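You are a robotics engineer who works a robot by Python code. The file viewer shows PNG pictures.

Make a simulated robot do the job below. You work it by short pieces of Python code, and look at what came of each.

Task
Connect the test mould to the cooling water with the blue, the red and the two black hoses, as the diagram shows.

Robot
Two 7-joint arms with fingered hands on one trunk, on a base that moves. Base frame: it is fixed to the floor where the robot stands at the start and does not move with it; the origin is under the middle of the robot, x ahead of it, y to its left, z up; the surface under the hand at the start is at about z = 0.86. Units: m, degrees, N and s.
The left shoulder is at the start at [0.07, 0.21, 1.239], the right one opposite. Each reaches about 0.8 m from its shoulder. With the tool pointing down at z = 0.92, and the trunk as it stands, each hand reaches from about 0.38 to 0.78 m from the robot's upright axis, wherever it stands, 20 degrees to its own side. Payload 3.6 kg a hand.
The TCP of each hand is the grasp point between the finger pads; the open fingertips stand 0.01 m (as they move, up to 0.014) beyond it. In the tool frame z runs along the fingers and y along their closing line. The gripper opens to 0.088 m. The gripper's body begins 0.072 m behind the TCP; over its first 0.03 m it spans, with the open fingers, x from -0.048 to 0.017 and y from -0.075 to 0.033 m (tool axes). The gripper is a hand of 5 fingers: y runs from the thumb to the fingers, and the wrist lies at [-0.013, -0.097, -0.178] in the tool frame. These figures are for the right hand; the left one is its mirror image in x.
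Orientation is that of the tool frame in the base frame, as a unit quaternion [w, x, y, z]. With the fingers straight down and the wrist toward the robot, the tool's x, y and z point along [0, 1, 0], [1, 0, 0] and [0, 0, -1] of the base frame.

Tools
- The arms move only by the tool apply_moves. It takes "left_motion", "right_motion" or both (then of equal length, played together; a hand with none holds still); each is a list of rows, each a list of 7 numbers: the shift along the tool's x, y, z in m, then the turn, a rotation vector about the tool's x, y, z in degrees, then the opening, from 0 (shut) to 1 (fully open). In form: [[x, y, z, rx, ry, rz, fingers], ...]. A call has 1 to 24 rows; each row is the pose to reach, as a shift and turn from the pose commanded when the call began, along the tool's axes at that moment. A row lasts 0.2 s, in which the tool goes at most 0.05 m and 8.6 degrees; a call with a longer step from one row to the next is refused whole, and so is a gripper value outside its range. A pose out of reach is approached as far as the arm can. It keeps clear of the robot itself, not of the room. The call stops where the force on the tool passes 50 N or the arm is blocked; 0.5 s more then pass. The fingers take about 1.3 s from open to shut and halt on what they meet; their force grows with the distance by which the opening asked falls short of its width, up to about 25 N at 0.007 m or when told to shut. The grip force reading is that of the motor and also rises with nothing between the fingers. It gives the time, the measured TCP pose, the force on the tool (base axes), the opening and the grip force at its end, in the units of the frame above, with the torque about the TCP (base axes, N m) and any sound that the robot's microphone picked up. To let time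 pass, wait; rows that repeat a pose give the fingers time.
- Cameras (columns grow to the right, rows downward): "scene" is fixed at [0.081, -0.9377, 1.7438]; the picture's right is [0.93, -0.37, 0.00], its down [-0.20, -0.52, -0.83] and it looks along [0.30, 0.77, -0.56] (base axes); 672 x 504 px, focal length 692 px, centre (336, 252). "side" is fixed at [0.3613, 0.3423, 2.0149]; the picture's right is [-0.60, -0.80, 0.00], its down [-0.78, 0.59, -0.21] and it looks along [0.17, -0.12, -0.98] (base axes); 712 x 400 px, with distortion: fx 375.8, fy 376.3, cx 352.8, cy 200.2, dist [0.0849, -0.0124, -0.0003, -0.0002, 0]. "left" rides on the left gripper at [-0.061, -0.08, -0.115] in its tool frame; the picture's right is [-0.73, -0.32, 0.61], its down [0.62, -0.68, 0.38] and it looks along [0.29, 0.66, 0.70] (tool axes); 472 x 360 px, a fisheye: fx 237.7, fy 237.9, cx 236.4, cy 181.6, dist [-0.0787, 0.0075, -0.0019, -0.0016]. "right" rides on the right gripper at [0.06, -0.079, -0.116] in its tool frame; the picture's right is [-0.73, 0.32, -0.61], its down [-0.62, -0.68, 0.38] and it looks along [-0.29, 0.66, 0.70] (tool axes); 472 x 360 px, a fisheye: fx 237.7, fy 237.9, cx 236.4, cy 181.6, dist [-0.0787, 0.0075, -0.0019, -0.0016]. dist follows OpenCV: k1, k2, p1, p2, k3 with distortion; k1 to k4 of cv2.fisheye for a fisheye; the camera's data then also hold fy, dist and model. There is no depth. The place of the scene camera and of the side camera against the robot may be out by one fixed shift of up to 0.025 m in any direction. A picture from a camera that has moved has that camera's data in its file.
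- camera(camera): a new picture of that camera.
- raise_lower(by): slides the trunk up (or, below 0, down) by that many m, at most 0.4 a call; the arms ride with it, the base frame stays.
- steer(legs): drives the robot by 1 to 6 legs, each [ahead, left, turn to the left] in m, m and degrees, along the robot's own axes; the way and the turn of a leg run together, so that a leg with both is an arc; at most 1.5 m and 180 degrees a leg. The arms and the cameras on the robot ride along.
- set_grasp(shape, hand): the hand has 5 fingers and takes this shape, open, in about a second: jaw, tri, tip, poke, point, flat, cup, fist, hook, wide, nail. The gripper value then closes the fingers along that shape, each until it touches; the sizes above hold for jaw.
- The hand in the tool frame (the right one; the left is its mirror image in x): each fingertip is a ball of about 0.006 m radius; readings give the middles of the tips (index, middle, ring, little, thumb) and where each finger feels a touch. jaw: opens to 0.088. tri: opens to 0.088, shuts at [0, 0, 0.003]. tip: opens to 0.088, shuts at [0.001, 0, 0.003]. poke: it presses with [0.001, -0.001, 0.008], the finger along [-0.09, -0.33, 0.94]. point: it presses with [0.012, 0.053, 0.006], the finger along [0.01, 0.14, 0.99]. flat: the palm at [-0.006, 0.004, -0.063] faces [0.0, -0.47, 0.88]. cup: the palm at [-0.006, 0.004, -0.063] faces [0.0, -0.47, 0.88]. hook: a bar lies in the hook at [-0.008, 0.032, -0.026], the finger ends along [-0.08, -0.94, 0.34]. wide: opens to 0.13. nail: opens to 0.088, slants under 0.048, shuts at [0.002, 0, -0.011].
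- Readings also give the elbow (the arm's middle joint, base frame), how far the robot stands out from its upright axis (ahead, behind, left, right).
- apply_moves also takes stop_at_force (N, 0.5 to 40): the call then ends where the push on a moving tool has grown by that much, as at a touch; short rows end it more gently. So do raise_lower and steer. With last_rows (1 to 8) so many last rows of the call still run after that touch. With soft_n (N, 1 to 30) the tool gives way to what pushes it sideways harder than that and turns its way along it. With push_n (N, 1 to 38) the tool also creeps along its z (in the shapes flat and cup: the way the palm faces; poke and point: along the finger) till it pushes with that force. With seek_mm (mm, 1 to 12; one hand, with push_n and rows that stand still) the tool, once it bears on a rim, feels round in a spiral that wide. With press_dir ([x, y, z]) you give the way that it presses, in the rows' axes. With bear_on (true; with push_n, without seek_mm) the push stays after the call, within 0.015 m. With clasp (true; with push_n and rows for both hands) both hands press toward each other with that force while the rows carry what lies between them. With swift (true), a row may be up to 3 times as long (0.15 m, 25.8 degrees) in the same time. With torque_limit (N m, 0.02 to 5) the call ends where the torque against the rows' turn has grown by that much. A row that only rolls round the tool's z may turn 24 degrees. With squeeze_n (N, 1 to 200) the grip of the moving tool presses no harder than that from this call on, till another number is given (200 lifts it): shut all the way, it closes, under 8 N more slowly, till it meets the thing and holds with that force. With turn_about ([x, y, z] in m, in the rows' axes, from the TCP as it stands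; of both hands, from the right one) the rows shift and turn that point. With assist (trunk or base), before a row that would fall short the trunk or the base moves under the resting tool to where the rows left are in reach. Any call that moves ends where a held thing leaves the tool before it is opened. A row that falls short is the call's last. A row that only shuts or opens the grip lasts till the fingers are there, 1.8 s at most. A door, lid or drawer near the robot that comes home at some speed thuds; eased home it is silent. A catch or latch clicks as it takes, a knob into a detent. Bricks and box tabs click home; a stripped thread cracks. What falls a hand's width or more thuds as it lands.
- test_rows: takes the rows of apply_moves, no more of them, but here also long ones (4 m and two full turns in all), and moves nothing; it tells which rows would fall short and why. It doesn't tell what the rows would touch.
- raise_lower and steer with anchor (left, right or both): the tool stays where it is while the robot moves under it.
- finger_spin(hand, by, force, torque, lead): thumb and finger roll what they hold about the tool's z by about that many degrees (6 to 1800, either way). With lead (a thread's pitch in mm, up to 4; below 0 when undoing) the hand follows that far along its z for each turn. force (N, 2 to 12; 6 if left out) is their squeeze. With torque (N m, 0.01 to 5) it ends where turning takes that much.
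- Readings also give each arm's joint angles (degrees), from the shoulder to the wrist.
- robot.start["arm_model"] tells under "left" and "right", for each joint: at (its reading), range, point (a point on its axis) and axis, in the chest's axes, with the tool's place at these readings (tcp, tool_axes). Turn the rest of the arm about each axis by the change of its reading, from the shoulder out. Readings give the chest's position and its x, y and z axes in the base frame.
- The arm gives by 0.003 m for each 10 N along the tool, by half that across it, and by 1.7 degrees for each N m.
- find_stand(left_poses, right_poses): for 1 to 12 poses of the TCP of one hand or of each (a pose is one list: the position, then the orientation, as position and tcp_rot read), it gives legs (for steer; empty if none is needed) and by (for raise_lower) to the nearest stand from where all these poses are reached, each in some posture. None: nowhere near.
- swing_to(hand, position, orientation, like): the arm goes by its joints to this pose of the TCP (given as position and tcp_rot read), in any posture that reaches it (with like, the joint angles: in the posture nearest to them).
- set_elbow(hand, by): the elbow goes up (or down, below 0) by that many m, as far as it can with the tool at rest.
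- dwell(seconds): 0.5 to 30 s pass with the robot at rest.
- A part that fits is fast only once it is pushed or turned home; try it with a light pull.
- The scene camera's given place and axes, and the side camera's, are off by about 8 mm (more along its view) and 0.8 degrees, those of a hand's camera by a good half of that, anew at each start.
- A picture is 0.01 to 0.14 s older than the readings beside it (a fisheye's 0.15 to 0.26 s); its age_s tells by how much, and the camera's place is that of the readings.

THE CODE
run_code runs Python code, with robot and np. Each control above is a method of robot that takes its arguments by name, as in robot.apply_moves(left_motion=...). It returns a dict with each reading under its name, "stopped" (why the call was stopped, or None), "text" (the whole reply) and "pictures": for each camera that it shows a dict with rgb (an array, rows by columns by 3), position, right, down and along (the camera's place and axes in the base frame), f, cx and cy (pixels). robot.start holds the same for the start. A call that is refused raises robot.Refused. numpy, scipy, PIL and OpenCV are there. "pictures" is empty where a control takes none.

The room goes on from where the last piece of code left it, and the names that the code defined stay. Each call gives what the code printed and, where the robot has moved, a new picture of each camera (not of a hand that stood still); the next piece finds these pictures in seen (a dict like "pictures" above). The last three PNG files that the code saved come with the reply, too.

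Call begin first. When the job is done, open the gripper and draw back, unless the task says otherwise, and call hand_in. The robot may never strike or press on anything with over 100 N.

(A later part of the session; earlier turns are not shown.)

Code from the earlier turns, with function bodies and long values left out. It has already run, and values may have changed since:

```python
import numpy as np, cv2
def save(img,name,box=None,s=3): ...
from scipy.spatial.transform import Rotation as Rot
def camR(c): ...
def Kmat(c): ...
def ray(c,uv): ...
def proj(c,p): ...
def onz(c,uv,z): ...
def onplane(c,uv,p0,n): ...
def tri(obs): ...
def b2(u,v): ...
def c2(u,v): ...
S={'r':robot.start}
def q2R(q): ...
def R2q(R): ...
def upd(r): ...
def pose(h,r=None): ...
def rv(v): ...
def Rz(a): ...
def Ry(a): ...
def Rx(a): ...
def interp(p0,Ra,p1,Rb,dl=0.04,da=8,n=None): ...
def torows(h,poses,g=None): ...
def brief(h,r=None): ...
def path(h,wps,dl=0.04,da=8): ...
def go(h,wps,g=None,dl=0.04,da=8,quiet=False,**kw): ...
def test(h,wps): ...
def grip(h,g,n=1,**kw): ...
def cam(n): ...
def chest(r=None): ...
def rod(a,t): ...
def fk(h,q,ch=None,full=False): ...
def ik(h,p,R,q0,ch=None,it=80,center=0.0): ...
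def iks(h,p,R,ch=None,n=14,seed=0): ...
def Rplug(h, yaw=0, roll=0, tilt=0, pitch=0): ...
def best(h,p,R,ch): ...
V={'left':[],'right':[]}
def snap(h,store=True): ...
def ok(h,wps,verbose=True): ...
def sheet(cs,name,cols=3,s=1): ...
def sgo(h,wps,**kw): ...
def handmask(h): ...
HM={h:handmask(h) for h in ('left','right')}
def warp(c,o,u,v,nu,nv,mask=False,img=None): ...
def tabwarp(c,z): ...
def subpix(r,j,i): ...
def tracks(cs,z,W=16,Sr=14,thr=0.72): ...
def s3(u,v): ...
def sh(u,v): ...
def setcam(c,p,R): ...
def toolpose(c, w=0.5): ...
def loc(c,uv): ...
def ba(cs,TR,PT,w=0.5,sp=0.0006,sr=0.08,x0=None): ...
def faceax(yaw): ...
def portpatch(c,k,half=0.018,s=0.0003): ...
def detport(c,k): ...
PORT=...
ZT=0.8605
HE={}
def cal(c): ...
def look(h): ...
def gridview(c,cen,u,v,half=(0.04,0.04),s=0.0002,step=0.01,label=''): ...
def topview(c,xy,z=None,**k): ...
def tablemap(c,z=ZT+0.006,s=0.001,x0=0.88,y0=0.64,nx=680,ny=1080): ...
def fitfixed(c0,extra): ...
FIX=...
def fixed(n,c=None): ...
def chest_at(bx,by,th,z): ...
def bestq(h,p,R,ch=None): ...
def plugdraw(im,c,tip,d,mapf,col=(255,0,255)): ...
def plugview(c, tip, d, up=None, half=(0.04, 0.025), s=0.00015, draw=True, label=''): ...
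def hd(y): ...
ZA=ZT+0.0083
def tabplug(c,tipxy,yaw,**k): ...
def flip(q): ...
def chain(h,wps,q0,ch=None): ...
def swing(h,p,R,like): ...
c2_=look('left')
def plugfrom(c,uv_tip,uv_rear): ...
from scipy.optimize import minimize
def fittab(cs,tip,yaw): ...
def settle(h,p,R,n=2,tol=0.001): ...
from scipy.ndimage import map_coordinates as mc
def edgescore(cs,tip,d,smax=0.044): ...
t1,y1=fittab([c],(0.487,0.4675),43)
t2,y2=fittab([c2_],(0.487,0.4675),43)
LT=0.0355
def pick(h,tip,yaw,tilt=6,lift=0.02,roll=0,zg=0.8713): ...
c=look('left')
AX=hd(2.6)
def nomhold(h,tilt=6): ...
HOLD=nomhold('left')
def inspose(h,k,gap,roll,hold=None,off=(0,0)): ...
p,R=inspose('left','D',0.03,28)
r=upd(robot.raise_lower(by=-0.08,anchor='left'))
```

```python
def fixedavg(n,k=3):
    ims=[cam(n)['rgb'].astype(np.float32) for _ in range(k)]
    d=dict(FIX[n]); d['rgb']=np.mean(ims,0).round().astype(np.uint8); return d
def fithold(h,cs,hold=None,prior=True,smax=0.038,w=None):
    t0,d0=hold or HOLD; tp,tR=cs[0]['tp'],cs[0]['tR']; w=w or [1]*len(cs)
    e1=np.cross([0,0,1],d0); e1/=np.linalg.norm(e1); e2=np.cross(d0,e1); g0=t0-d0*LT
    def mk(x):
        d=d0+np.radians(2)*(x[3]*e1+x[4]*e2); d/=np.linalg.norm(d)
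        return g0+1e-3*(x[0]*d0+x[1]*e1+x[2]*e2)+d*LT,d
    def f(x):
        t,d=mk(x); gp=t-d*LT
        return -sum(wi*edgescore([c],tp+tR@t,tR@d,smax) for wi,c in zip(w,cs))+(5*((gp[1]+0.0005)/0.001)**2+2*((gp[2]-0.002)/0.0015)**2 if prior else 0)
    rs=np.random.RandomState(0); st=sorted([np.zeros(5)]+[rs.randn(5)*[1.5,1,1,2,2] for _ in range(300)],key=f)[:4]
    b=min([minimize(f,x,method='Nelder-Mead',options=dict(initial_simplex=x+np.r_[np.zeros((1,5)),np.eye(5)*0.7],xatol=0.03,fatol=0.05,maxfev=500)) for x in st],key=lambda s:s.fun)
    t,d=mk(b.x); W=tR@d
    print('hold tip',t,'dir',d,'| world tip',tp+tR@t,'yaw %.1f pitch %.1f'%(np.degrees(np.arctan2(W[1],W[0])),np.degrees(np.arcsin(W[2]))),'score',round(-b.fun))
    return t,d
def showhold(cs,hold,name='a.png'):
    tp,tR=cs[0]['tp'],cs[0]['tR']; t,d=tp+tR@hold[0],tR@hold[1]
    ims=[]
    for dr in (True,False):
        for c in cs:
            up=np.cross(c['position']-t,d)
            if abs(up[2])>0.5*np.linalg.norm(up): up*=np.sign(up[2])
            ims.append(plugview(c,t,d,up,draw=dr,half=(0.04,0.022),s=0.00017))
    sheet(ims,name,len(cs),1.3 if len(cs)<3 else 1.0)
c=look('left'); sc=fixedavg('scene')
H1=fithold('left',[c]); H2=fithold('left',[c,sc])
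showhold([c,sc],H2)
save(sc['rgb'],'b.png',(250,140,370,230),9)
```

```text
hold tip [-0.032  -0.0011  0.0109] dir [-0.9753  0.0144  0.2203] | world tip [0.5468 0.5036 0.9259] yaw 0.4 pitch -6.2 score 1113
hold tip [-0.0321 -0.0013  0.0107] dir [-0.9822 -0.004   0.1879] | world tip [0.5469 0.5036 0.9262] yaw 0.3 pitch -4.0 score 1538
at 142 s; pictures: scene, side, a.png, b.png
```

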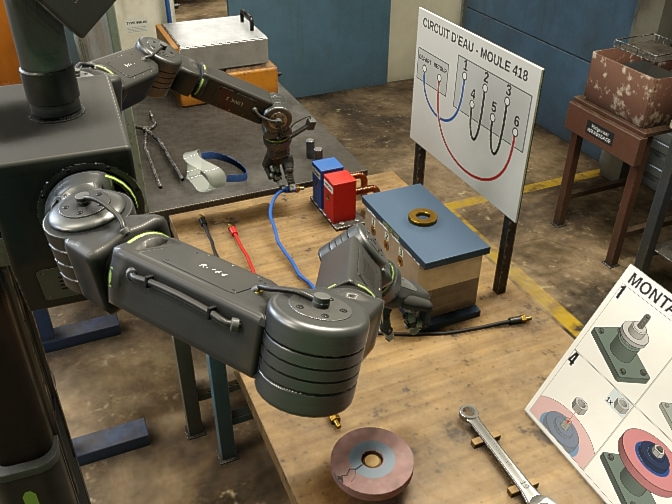

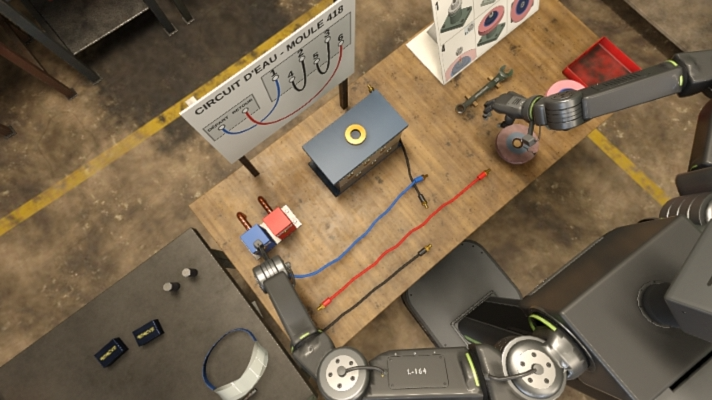

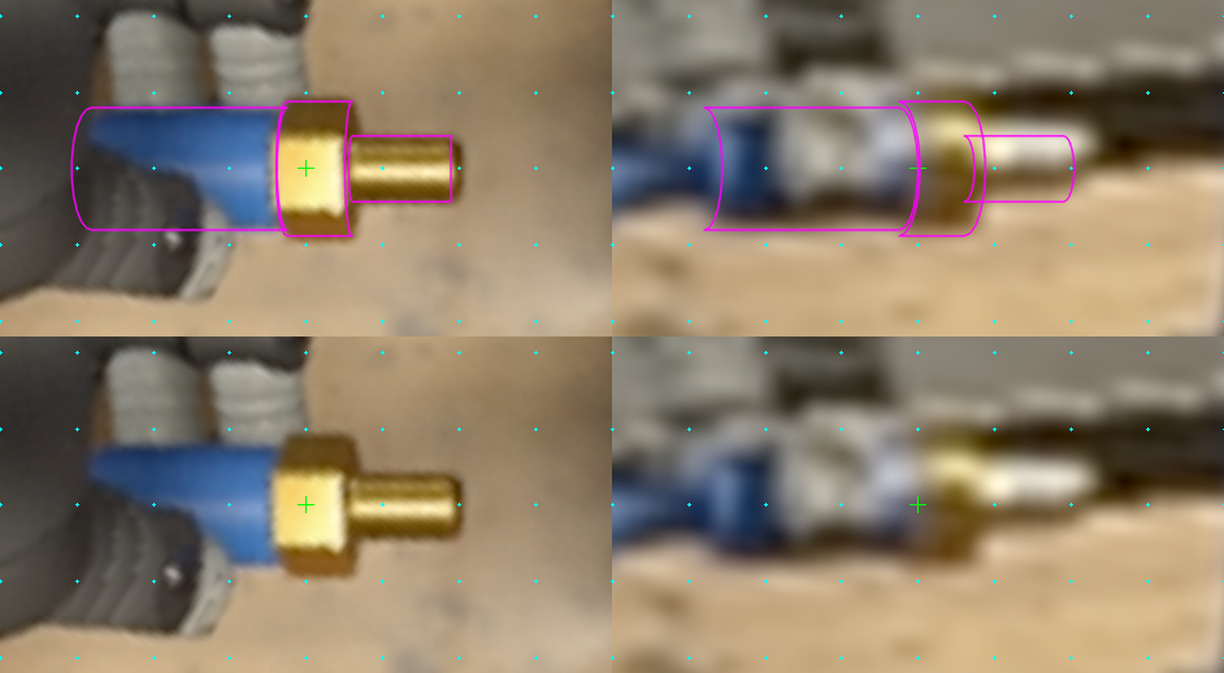

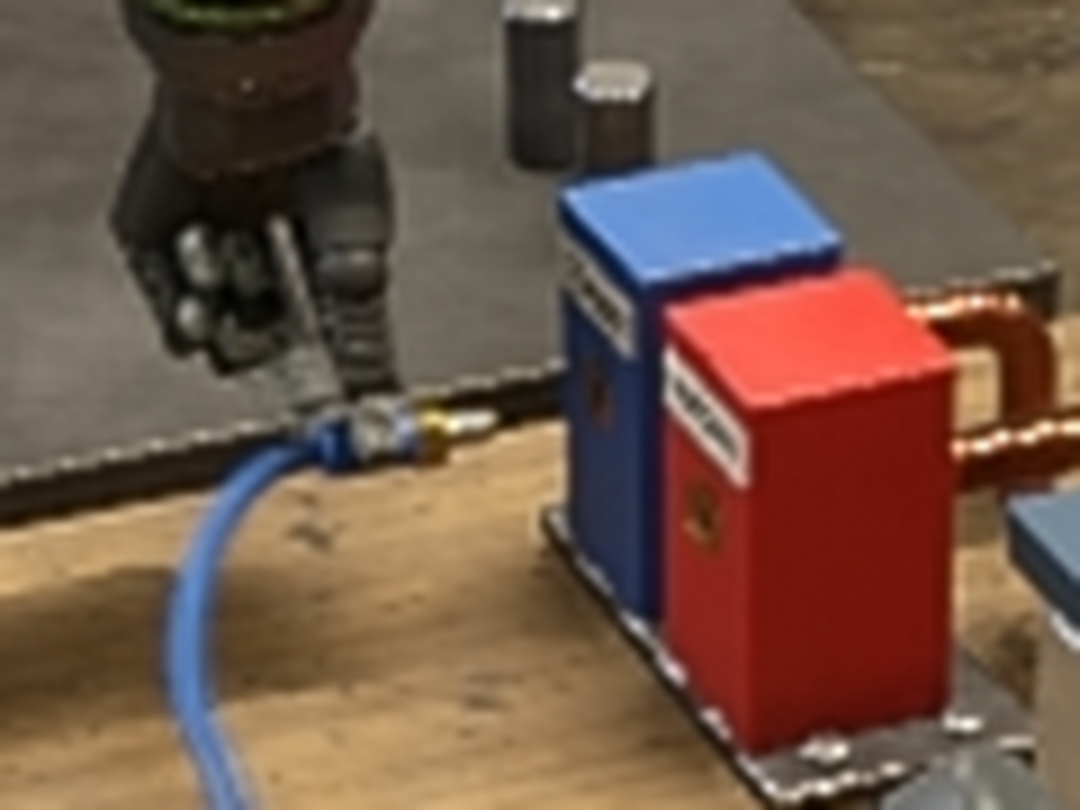

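```python
def boxd(p,lo,hi): return np.linalg.norm(np.maximum(0,np.maximum(np.array(lo)-p,p-np.array(hi))),axis=-1)
def roomd(p):
    p=np.atleast_2d(p)
    return np.min([p[:,2]-ZT,boxd(p,(0.592,-0.025,0),(0.76,0.255,1.042)),boxd(p,(0.577,0.38,0),(0.76,0.56,0.98)),boxd(p,(0.80,-0.1,0),(0.95,0.55,1.6)),boxd(p,(0.1,0.62,0),(0.22,2,1.7)),boxd(p,(0.66,-0.8,0),(0.95,-0.24,1.2)),boxd(p,(0.3,-0.6,0),(0.5,-0.39,0.98))],0)
def spheres(h,p,R,q=None,ch=None):
    s=1 if h=='right' else -1
    L=np.array([(0,0,0,0.025),(-0.01*s,0.01,-0.045,0.04),(-0.013*s,-0.02,-0.085,0.045),(-0.013*s,-0.06,-0.13,0.05),(-0.013*s,-0.097,-0.178,0.06),(0.062*s,-0.085,-0.125,0.03)])
    P_=p+L[:,:3]@R.T; r=L[:,3]
    if q is not None:
        pts=fk(h,q,ch,True)[2]; el,wr=pts[3],P_[4]
        P_=np.vstack([P_]+[el+(wr-el)*t for t in (0,0.25,0.5,0.75)]+[el+(pts[1]-el)*0.4]); r=np.r_[r,[0.065,0.05,0.05,0.05,0.055]]
    return P_,r
def viewpose(h,target,lo,hi,n=6000,top=5,zmin=0.93,want=None,seed=0,mgmin=10,other=None):
    o='left' if h=='right' else 'right'; rs=np.random.RandomState(seed); ch=chest()
    OP,Or=other or spheres(o,*pose(o),S['r'][o+'_joint angles'],ch); cand=[]
    s=1 if h=='right' else -1; c0=V[h][0]
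    for i in range(n):
        p=np.array(lo)+rs.rand(3)*(np.array(hi)-np.array(lo)); e=(s*rs.uniform(20,175),rs.uniform(-25,50),rs.uniform(-25,25)); R=Rplug(h,*e)
        cp=p+R@HE[h][0]; dv=target-cp; dist=np.linalg.norm(dv); dl=(R@HE[h][1]).T@dv/dist
        if dl[2]<0.62: continue
        th=np.arccos(dl[2]); uv=np.array([236,181])+238*th*(1-0.075*th*th)*dl[:2]/np.hypot(*dl[:2])
        u,v=int(uv[0]),int(uv[1])
        if not(30<u<442 and 25<v<335) or HM[h][v-25:v+25,u-25:u+25].min()==0: continue
        P_,r=spheres(h,p,R)
        if (roomd(P_)-r).min()<0.025 or (np.linalg.norm(P_[:,None]-OP[None],axis=2)-r[:,None]-Or[None]).min()<0.035: continue
        side=abs(dv[1])/dist if want is None else max(1e-3,dv@want/dist)
        cand.append((dist/side**1.5,p,e,R,dist,side))
    cand.sort(key=lambda x:x[0]); out=[]
    for sc_,p,e,R,dist,side in cand[:150]:
        mg,q=best(h,p,R,ch)
        if mg<mgmin: continue
        P_,r=spheres(h,p,R,q,ch)
        if (roomd(P_)-r).min()<0.025 or (np.linalg.norm(P_[:,None]-OP[None],axis=2)-r[:,None]-Or[None]).min()<0.035: continue
        out.append((p,R,q,e)); print(p.round(3),np.round(e),'dist %.3f side %.2f mg %d'%(dist,side,mg),q.round())
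        if len(out)>=top: break
    return out
VP=viewpose('right',np.array([0.545,0.505,0.93]),(0.35,0.05,0.93),(0.55,0.35,1.05),n=20000)
for p_,R_,q_,e_ in VP[:3]: print(ok('right',[((0.46,0.0,1.03),Rplug('right',110)),(p_,R_)]))
```

```text
[0.516 0.241 0.945] [104.  -9.  23.] dist 0.333 side 0.84 mg 14 [ 60.  -8. -95.  64.  18. -43.  94.]
[0.497 0.261 0.931] [132. -21.  25.] dist 0.360 side 0.88 mg 16 [  54.   -7.  -90.   56. -138.   12. -137.]
[0.508 0.257 0.948] [159. -19.  -1.] dist 0.368 side 0.89 mg 10 [  76.  -13. -119.   56. -124.    5. -143.]
[0.506 0.254 0.942] [150. -16. -14.] dist 0.348 side 0.85 mg 12 [ 59. -11. -95.  63.  16. -36.  43.]
[0.481 0.257 0.938] [133.  -1.  23.] dist 0.349 side 0.84 mg 11 [  66.  -12.  -99.   52. -105.   29. -148.]
True
True
True
at 142 s; pictures: scene, side
```

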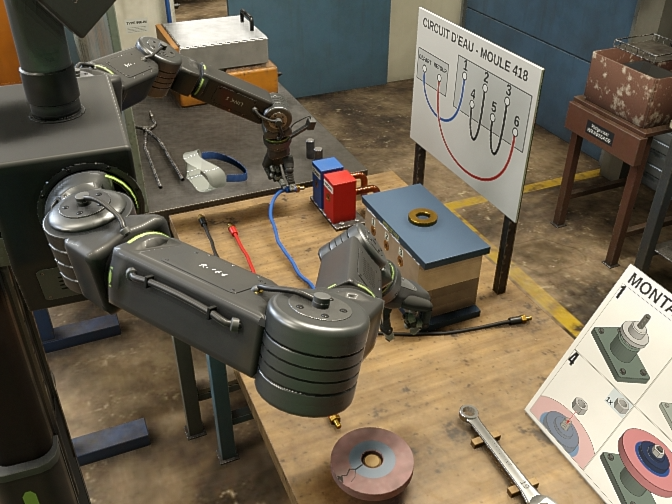

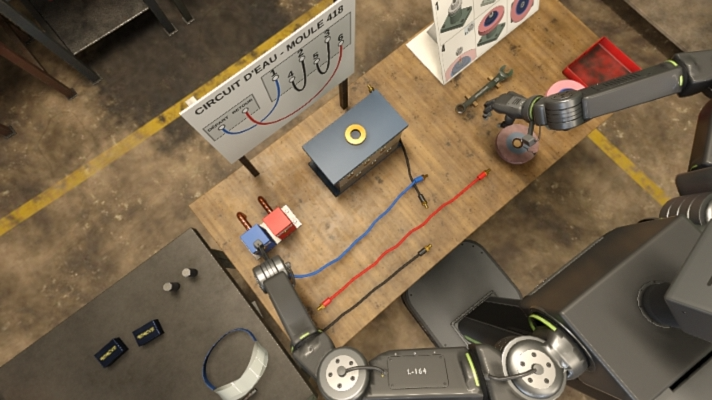

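```python
p_,R_,q_,e_=VP[0]
sgo('right',[((0.46,0.0,1.03),Rplug('right',110)),(p_+[-0.02,0,0.005],R_)])
cr=look('right'); c=look('left')
H2=fithold('left',[c,cr],H2)
showhold([c,cr],H2)
im=cr['rgb'].copy(); uv=proj(cr,PORT['D']); u,v=uv.astype(int)
im=cv2.resize(im[max(0,v-60):v+60,max(0,u-80):u+80],None,fx=7,fy=7,interpolation=cv2.INTER_CUBIC)
for k in 'DR':
    q=(proj(cr,PORT[k])-[max(0,u-80),max(0,v-60)]+.5)*7; cv2.drawMarker(im,tuple(q.astype(int)),(0,255,0),0,10)
save(im,'b.png',None,1)
```

```text
right t 146.2 p [0.4953 0.2373 0.9456] F [-0.4, -0.1, 0.1] T [-0.04, -0.02, -0.01] w 0.0238 gf 0.0 J [61.6, -6.1, -98.2, 71.7, -164.0, 46.8, -81.3] stop: None
   err 0.0053 0.25
hold tip [-0.0338 -0.0006  0.0128] dir [-0.9712  0.0483  0.2332] | world tip [0.549  0.5032 0.9239] yaw 1.7 pitch -7.7 score 1771
at 147 s; pictures: scene, right, left, side, a.png, b.png
```

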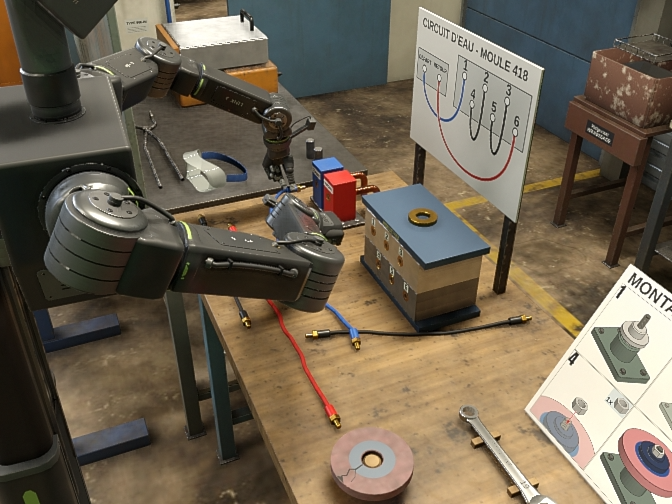

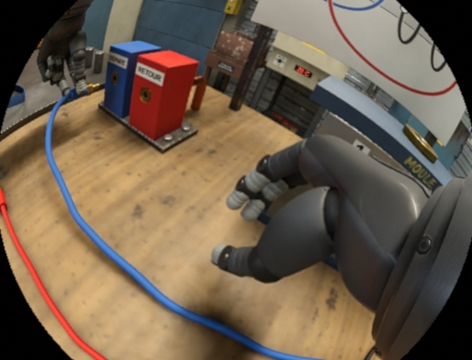

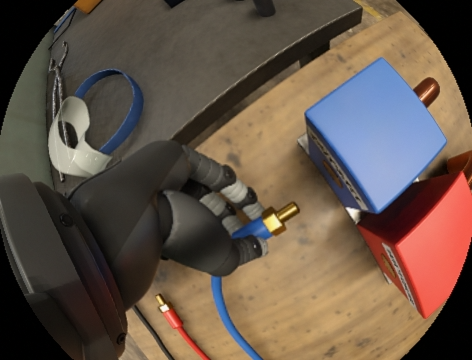

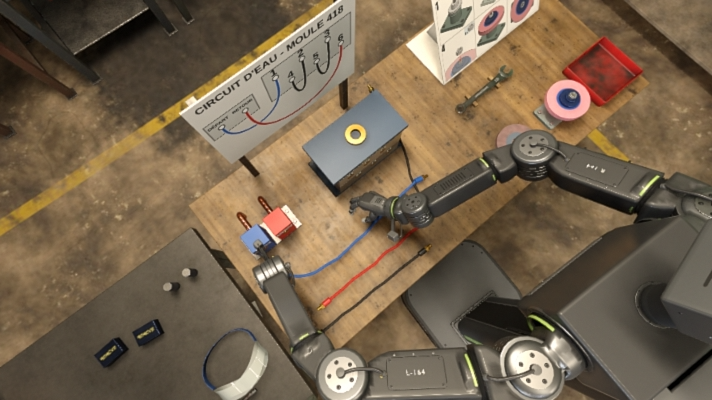

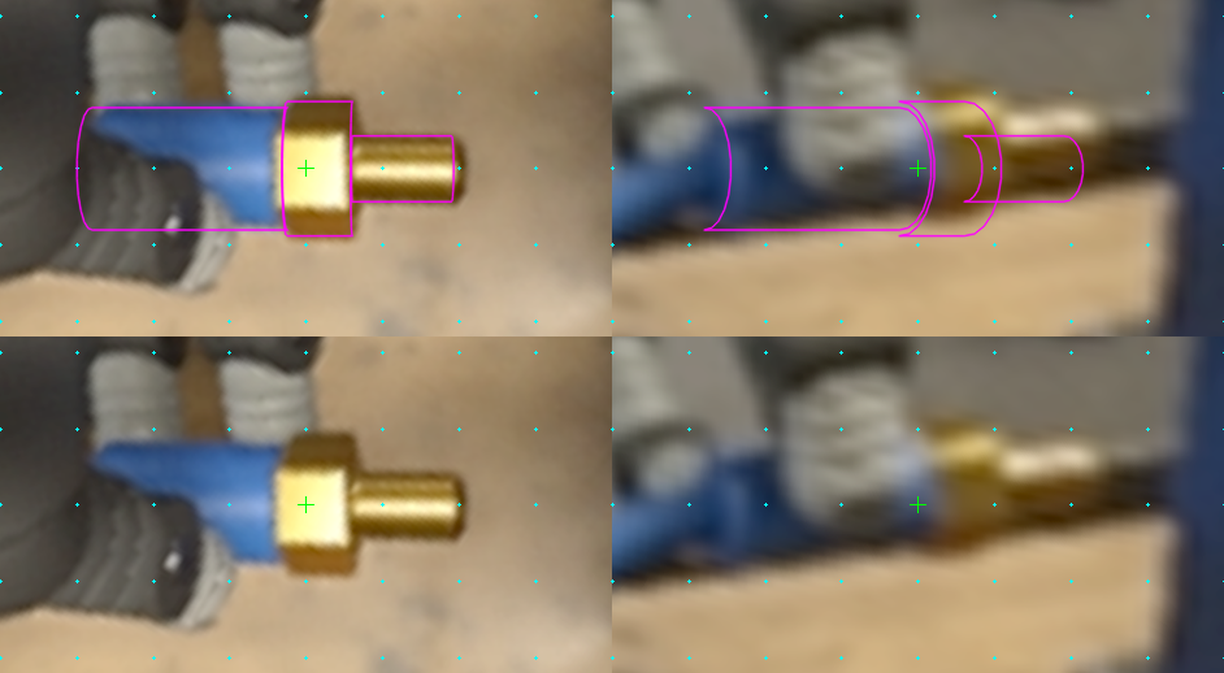

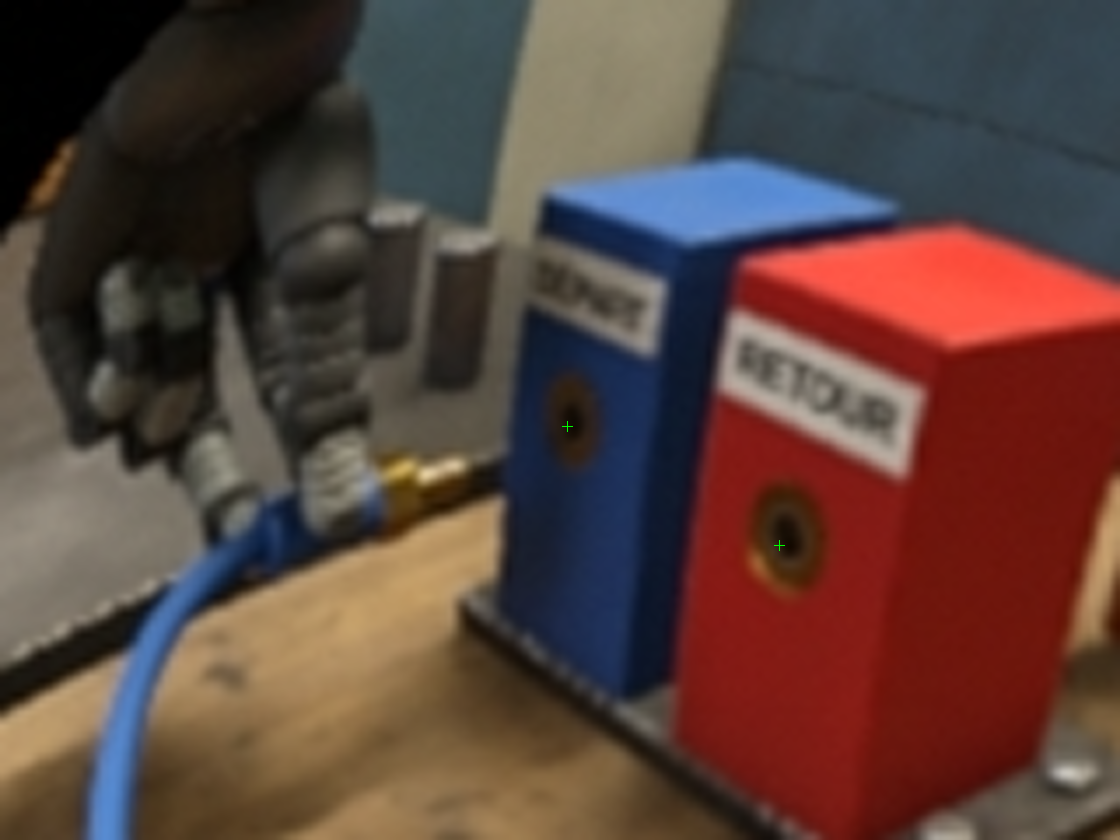

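```python
r=upd(robot.dwell(seconds=0.5)); print(r['left_fingertips'],r.get('left_touch'),r['left_grip_width'],r['left_mean force'])
def regcam(c,keys):
    # turn the camera slightly so that the detected rings fall on the known ports
    ws=[]
    for k in keys:
        uv,s_,p=detport(c,k); d1=ray(c,uv)[1]; d2=PORT[k]-c['position']; d2/=np.linalg.norm(d2)
        print(' reg',k,round(s_,2),(p-PORT[k])*1e3)
        if s_>0.55: ws.append(np.cross(d1,d2))
    if not ws: return c
    d=setcam(c,c['position'],Rot.from_rotvec(np.mean(ws,0)).as_matrix()@camR(c)); return d
def upof(c,t,d):
    up=np.cross(c['position']-t,d); up/=np.linalg.norm(up)
    if abs(up[2])>0.5: up*=np.sign(up[2])
    return up
def adjust(cs,hold,corr,along=0):
    # corr: per view (offset at the tip, offset 40 mm behind it), mm upward in that view
    tp,tR=cs[0]['tp'],cs[0]['tR']; t,d=tp+tR@hold[0],tR@hold[1]
    A=np.array([upof(c,t,d) for c in cs]+[d]); C=np.array(corr,float)*1e-3
    t2=t+np.linalg.lstsq(A,np.r_[C[:,0],along*1e-3],rcond=None)[0]; r2=t-d*0.04+np.linalg.lstsq(A,np.r_[C[:,1],along*1e-3],rcond=None)[0]
    W=(t2-r2)/np.linalg.norm(t2-r2); H=(tR.T@(t2-tp),tR.T@W)
    print('hold',H,'| world tip',t2,'yaw %.1f pitch %.1f'%(np.degrees(np.arctan2(W[1],W[0])),np.degrees(np.arcsin(W[2]))))
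    return H
cr=regcam(look('right'),'D'); c=look('left')
H3=adjust([c,cr],H2,[(0,0),(2.5,-0.5)],0.5)
showhold([c,cr],H3)
```

```text
[[-0.0098, 0.0087, 0.0039], [0.0093, 0.0087, 0.0038], [0.0208, -0.0031, -0.0551], [0.0311, -0.0058, -0.0587], [-0.0008, -0.0123, 0.002]] [[-0.0108, 0.0064, 0.0039], [0.0089, 0.0069, 0.0028], None, None, [-0.0013, -0.0088, 0.0031]] 0.0051 [-0.23, 0.02, -0.38]
 reg D 0.95 [ 0.043  -1.231   1.7284]
hold (array([-0.0349, -0.0019,  0.0106]), array([-0.9865,  0.0085,  0.1633])) | world tip [0.5498 0.5032 0.9265] yaw 1.6 pitch -3.0
at 149 s; pictures: scene, side, a.png
```

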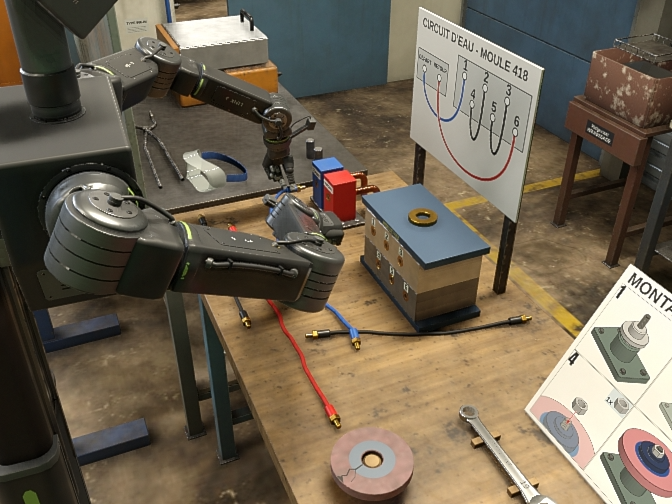

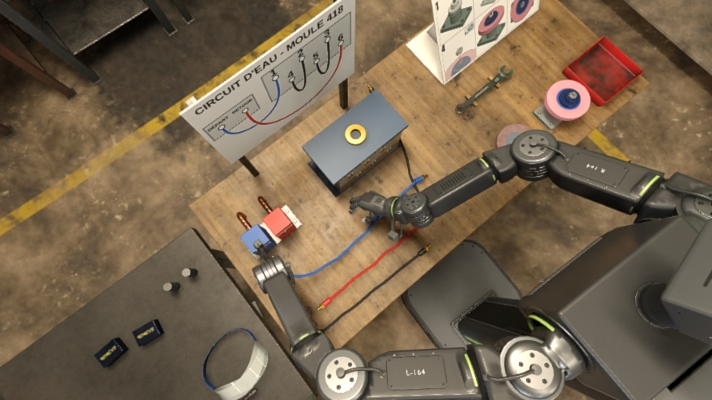

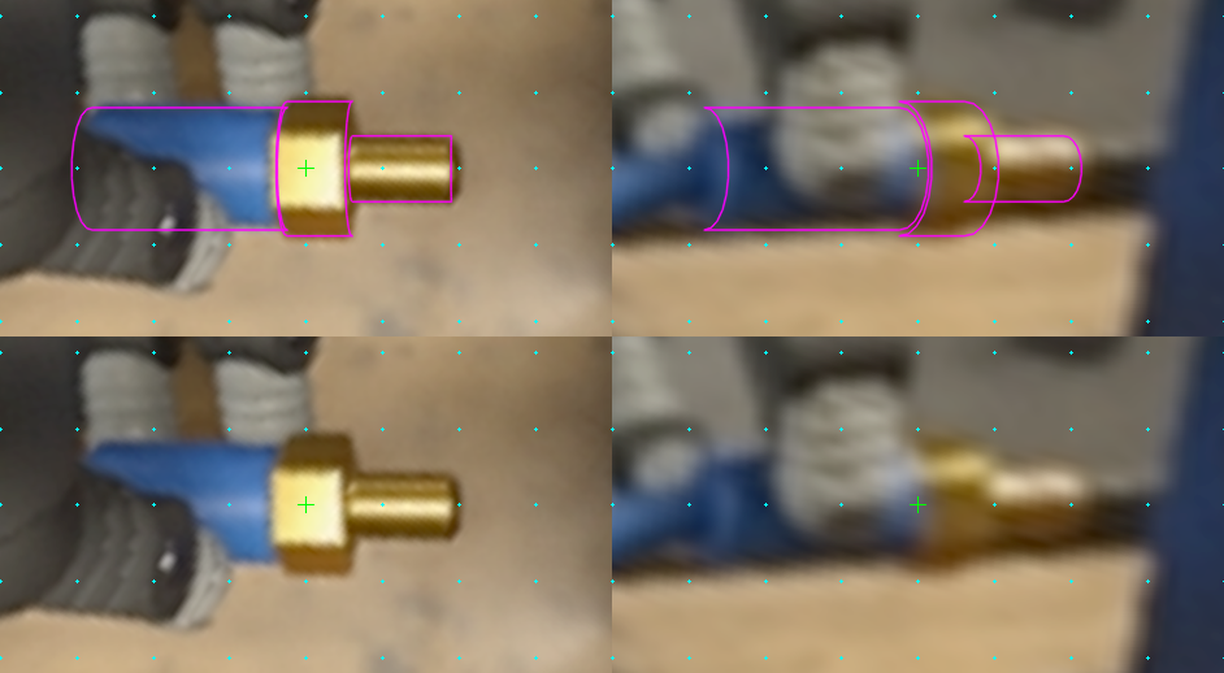

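```python
HOLD=H3
def tipstate(h,k,hold=None):
    t,d=hold or HOLD; p,R=pose(h); e=p+R@t-PORT[k]; F=np.array(S['r'].get(h+'_mean force') or S['r'][h+'_force'])
    print('depth %.1f lat %.1f up %.1f'%(e@AX*1e3,e@hd(92.6)*1e3,e[2]*1e3),'F',F,'w',S['r'][h+'_grip_width'],'stop:',S['r'].get('stopped'), 'sound:',S['r'].get('sound'))
def push(h,dist,step=0.001,f=8,dirv=None,**kw):
    p,R=pose(h); dv=AX if dirv is None else dirv; n=max(1,int(round(abs(dist)/step)))
    rows=torows(h,[(p+dv*dist*(i+1)/n,R) for i in range(n)])
    r=upd(robot.apply_moves(**{h+'_motion':rows},stop_at_force=f,**kw)); return r
p,R=inspose('left','D',0.010,28); sgo('left',[(p,R)],dl=0.01,quiet=True); tipstate('left','D')
p,R=inspose('left','D',0.004,28); go('left',[(p,R)],dl=0.01,quiet=True); tipstate('left','D')
cr=regcam(look('right'),'D'); c=look('left'); tipstate('left','D')
showhold([c,cr],HOLD)
print(c['tp']+c['tR']@HOLD[0]-PORT['D'],S['r'].get('left_touch'))
```

```text
depth -10.8 lat -2.7 up 0.4 F [0.5 0.3 0.3] w 0.0051 stop: None sound: None
depth -2.9 lat 1.4 up 0.6 F [ 0.3 -0.3 -0.9] w 0.0051 stop: None sound: None
 reg D 0.82 [ 0.0449 -1.2865  1.3601]
depth -3.1 lat 1.5 up 1.0 F [ 0.32 -0.69 -0.36] w 0.0051 stop: None sound: None
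[-0.0032  0.001   0.0003] [[-0.0096, 0.0063, 0.0038], [0.008, 0.0069, 0.0026], None, None, [-0.0005, -0.0094, 0.0031]]
at 152 s; pictures: scene, left, side, a.png
```

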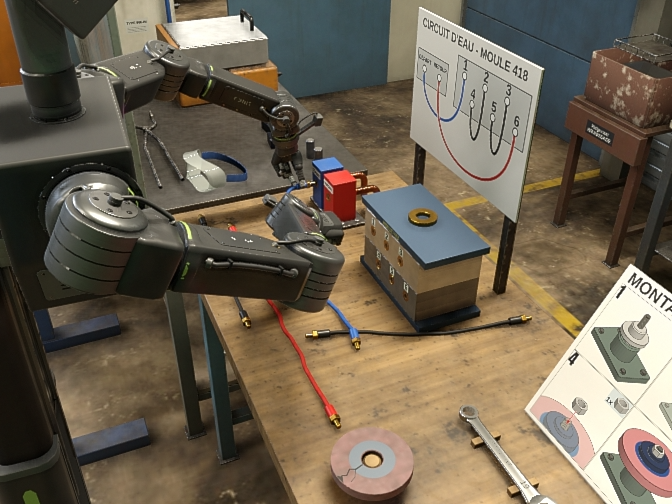

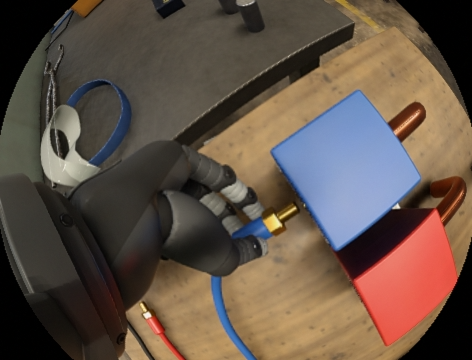

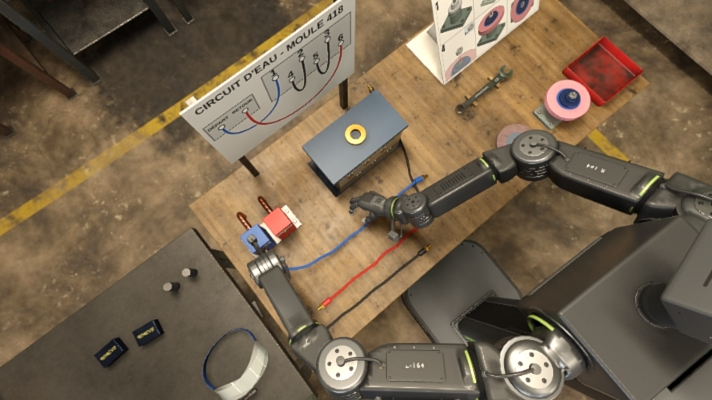

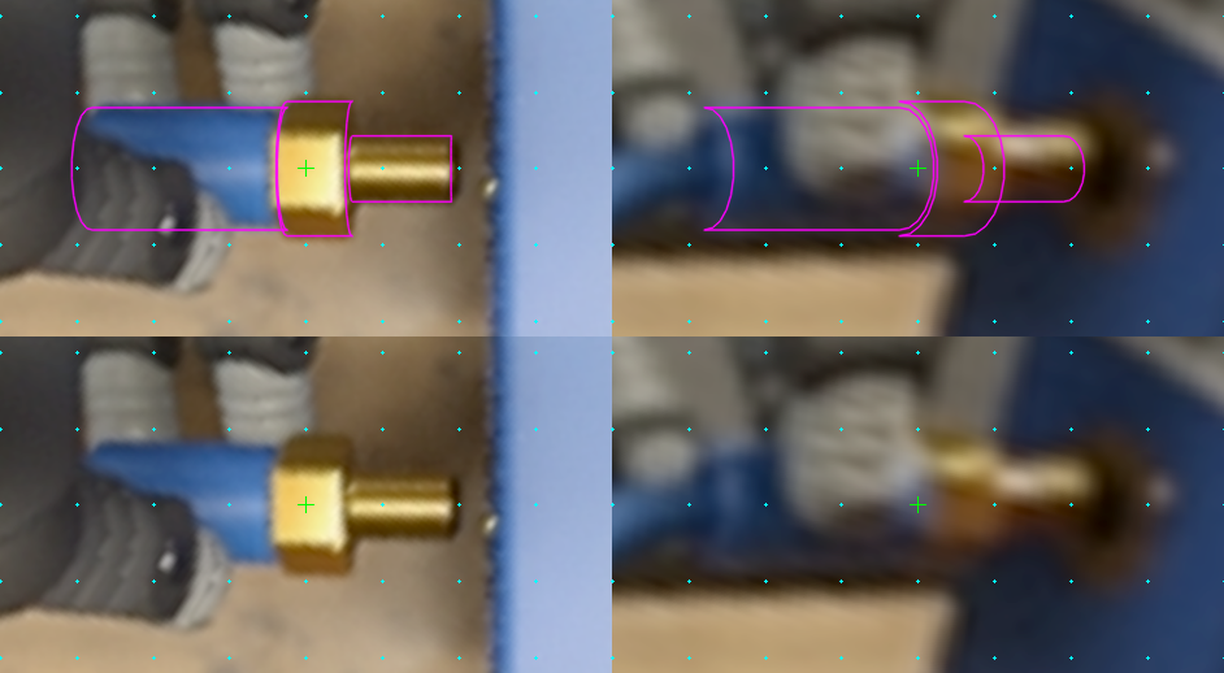

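```python
def shift(h,ax=0,lat=0,up=0,n=1,**kw):
    p,R=pose(h); v=(AX*ax+hd(92.6)*lat+np.array([0,0,up]))*1e-3
    r=upd(robot.apply_moves(**{h+'_motion':torows(h,[(p+v*(i+1)/n,R) for i in range(n)])},**kw)); return r
shift('left',0,-1.0,-0.7); tipstate('left','D')
for i in range(4):
    r=push('left',0.003,f=6); tipstate('left','D')
    if r['stopped']: break
print(r['text'])
cr=regcam(look('right'),'R'); c=look('left'); showhold([c,cr],HOLD)
```

```text
depth -3.1 lat 1.4 up 0.9 F [ 0.5 -0.5 -1.5] w 0.0051 stop: None sound: None
depth 0.2 lat 1.4 up -1.6 F [-0.1  0.5  0.6] w 0.0051 stop: None sound: None
depth 2.6 lat 0.6 up -2.1 F [-0.4  0.6 -0.8] w 0.0049 stop: None sound: None
depth 4.6 lat 1.4 up -1.4 F [-1.5 -0.9 -0.5] w 0.0049 stop: None sound: None
depth 5.9 lat 1.0 up -0.4 F [-5.2  0.  -1.4] w 0.0049 stop: None sound: None
t: 156.1
left_position: [0.5489, 0.5104, 0.9337]
left_tcp_rot: [0.083, -0.04, 0.967, -0.237]
left_force: [-5.2, 0.0, -1.4]
left_ft_torque: [0.03, 0.03, 0.04]
left_grip_width: 0.0049
left_grip_force: 24.8
left_shape: tri
left_fingertips: [[-0.0099, 0.0072, 0.0022], [0.0093, 0.0087, 0.0038], [0.0208, -0.0031, -0.0551], [0.0311, -0.0058, -0.0587], [0.0003, -0.0116, 0.0024]]
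left_touch: [[-0.0095, 0.0064, 0.0045], [0.009, 0.007, 0.0031], -, -, [0.0006, -0.0094, 0.0032]]
left_joint angles: [78.4, 58.4, -109.3, 56.9, -90.1, 55.2, -79.9]
left_elbow: [0.2451, 0.4564, 1.2658]
right_position: [0.4947, 0.239, 0.9453]
right_tcp_rot: [-0.111, 0.584, 0.783, 0.185]
right_force: [0.5, -0.2, -0.7]
right_ft_torque: [0.02, -0.01, 0.01]
right_grip_width: 0.0238
right_grip_force: 0.0
right_shape: tri
right_fingertips: [[0.0072, 0.0194, 0.004], [-0.0068, 0.0195, 0.0032], [-0.0206, -0.0058, -0.0462], [-0.0299, -0.0065, -0.0519], [-0.0005, -0.0198, 0.0026]]
right_joint angles: [61.6, -6.1, -98.2, 71.6, -164.0, 46.7, -81.3]
right_elbow: [0.3362, -0.1484, 1.1639]
left joints allow a turn about the tool's z of: [50.0, -30.0]
trunk travel left (down, up): [-0.846, 0.094]
robot x, y, heading: [-0.0008, -0.0001, 0.3]
stands out: [0.607, 0.267, 0.575, 0.267]
chest position: [0.0027, 0.0026, 1.3107]
chest axes: [[1.0, 0.0002, -0.0021], [-0.0002, 1.0, -0.0024], [0.0021, 0.0024, 1.0]]
 reg R 0.9 [ 0.0304 -0.8718  1.1297]
at 157 s; pictures: scene, left, side, a.png
```

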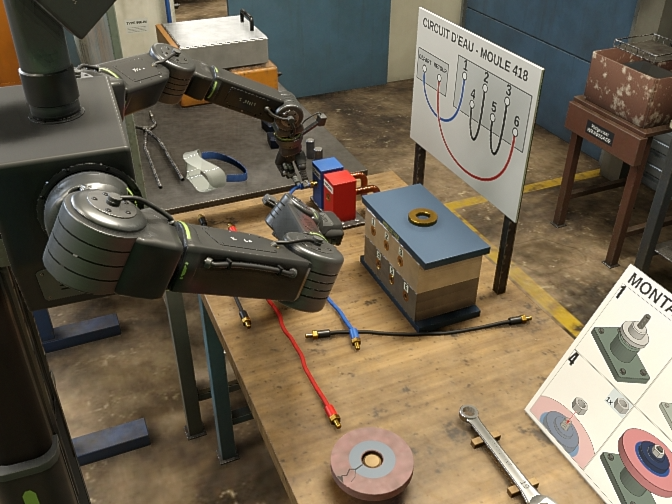

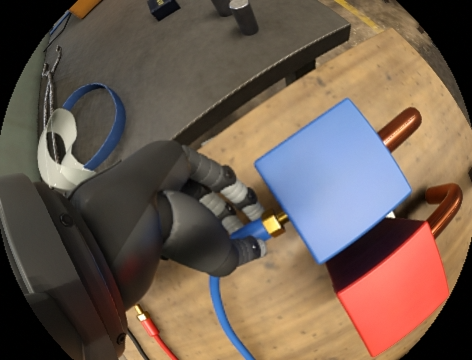

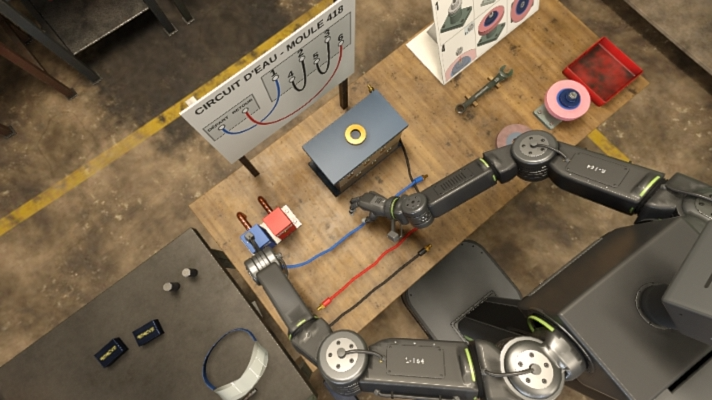

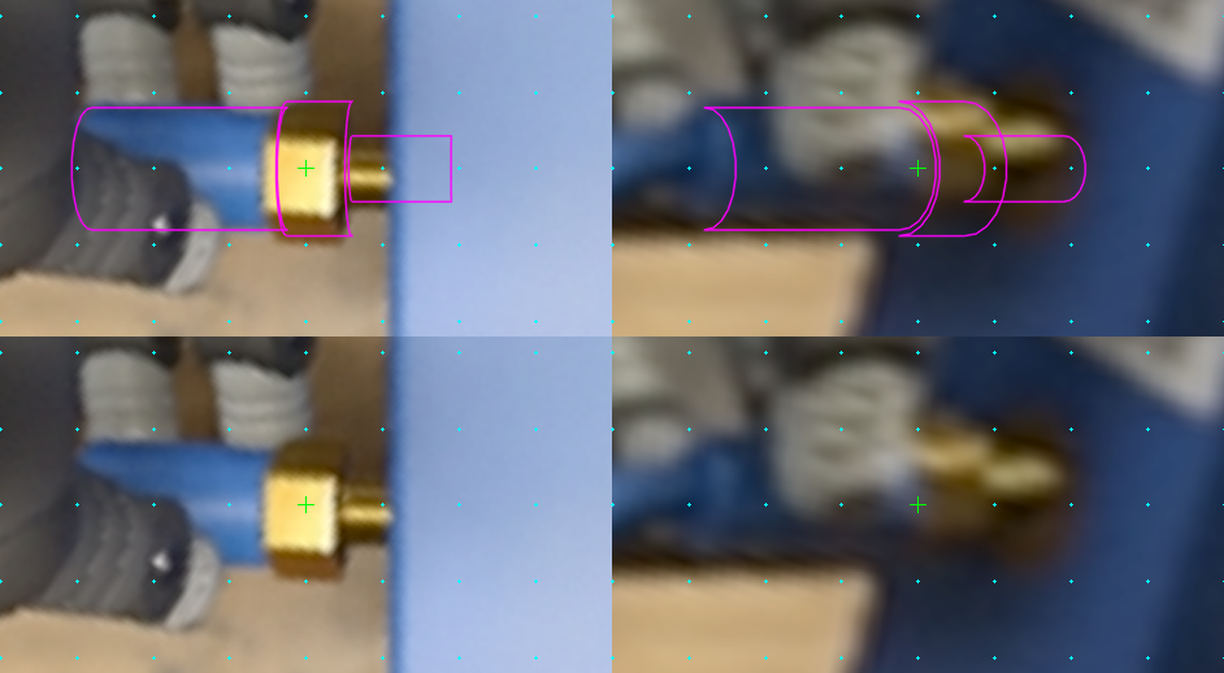

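```python
shift('left',0.5,-1.0,-0.3); tipstate('left','D')
for i in range(5):
    r=push('left',0.0025,step=0.0012,f=12); tipstate('left','D'); print('   ',r['left_ft_torque'],r.get('left_touch'),[l for l in r['text'].split('\n') if 'sound' in l or 'click' in l or 'heard' in l])
    if r['stopped'] or r['left_force'][0]<-18: break
cr=regcam(look('right'),'R'); c=look('left'); showhold([c,cr],HOLD)
```

```text
depth 7.1 lat 0.1 up -1.9 F [-5.   0.1 -2. ] w 0.0048 stop: None sound: None
depth 9.3 lat 0.4 up -2.3 F [-7.   0.6 -2. ] w 0.0048 stop: None sound: None
    [0.02, 0.03, 0.08] [[-0.0101, 0.0066, 0.0037], [0.0088, 0.0075, 0.0031], None, None, [0.0003, -0.0085, 0.0023]] []
depth 10.6 lat 1.1 up -1.0 F [-10.8   2.   -1.5] w 0.0049 stop: None sound: None
    [-0.01, 0.06, 0.06] [[-0.0096, 0.0056, 0.004], [0.009, 0.0069, 0.0029], None, None, [0.0008, -0.0086, 0.0026]] []
depth 11.9 lat 2.8 up -0.9 F [-15.1   1.9  -0.8] w 0.0048 stop: None sound: None
    [-0.04, 0.13, 0.12] [[-0.0091, 0.005, 0.0043], [0.0095, 0.0076, 0.0036], None, None, [0.0011, -0.0087, 0.0031]] []
depth 12.4 lat 2.5 up -0.7 F [-19.6   1.7  -1.8] w 0.0048 stop: None sound: None
    [-0.02, 0.11, 0.11] [[-0.0096, 0.0049, 0.0032], [0.0094, 0.0064, 0.0033], None, None, [0.0018, -0.0097, 0.003]] []
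 reg R 0.88 [ 0.0367 -1.0495  0.6186]
at 162 s; pictures: scene, left, side, a.png
```

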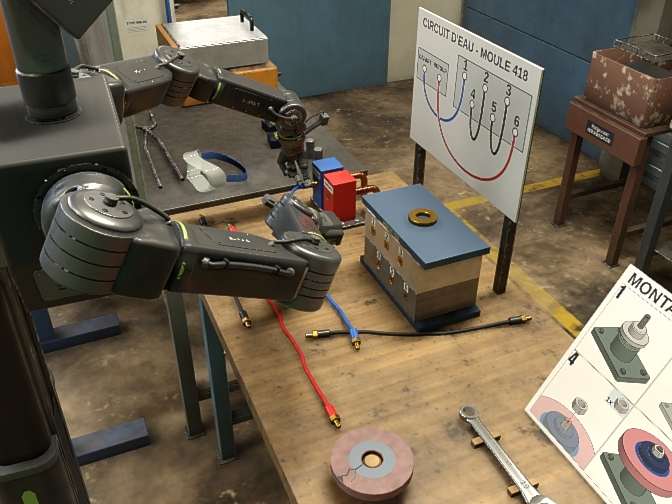

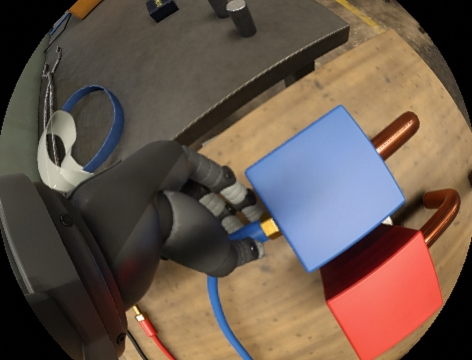

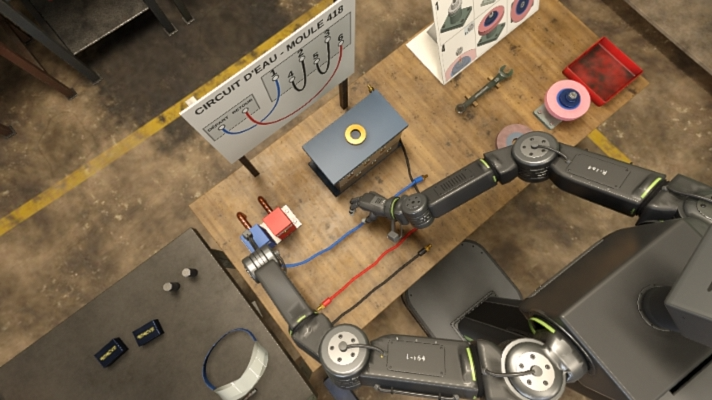

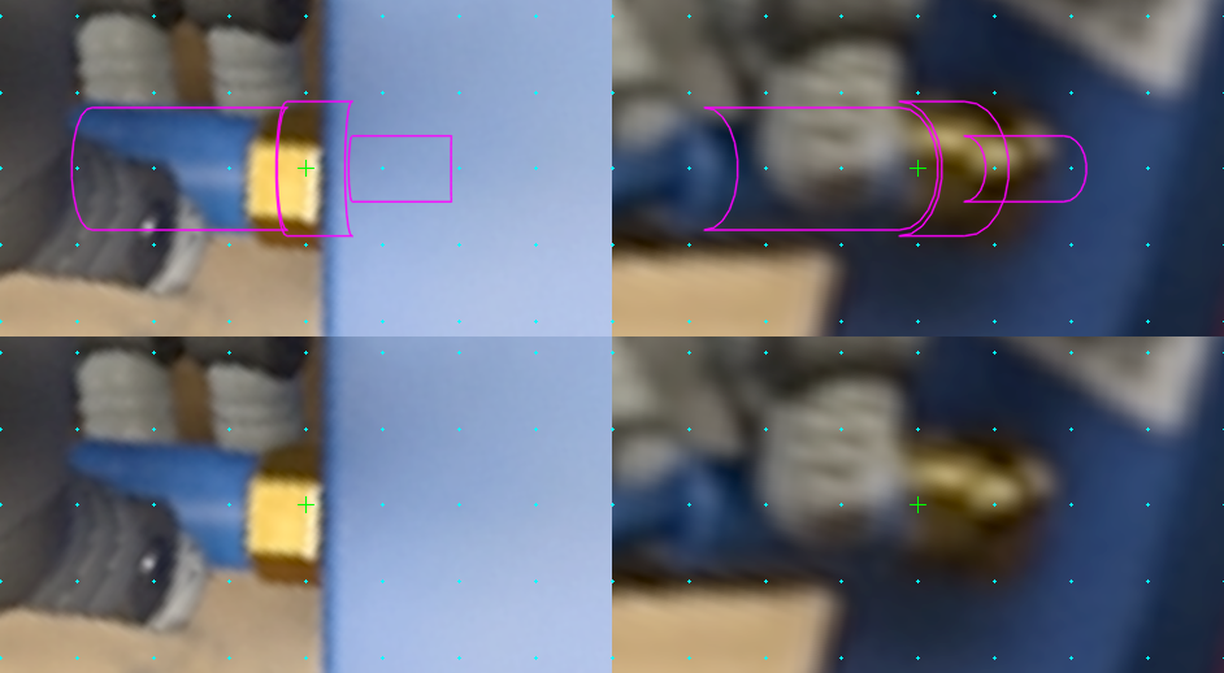

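```python
def snd(r): 
    s=[l for l in r['text'].split('\n') if any(w in l.lower() for w in ('sound','click','heard','thud','microphone'))]
    if s: print('   SOUND',s)
    return s
r=shift('left',0,-2.5,0.5,n=2); tipstate('left','D'); snd(r)
for i in range(3):
    r=shift('left',2,-0.5,0,n=2); tipstate('left','D'); print('   ',r['left_ft_torque'],r.get('left_touch')); s=snd(r)
    if s or r['stopped'] or r['left_force'][0]<-27: break
cr=regcam(look('right'),'R'); c=look('left'); showhold([c,cr],HOLD); tipstate('left','D')
```

```text
depth 13.2 lat 2.3 up -2.0 F [-18.1   5.8  -2.1] w 0.0048 stop: None sound: None
depth 18.1 lat 0.3 up -1.4 F [-15.    6.2  -2. ] w 0.0048 stop: None sound: None
    [0.01, 0.11, 0.23] [[-0.0098, 0.0069, 0.0033], [0.0092, 0.007, 0.0034], None, None, [0.0009, -0.0092, 0.0023]]
   SOUND ['heard: snap']
 reg R 0.88 [ 0.0058 -0.1648  0.8345]
depth 18.1 lat 0.3 up -1.4 F [-14.91   5.91  -1.46] w 0.0048 stop: None sound: None
at 164 s; pictures: scene, left, side, a.png
```

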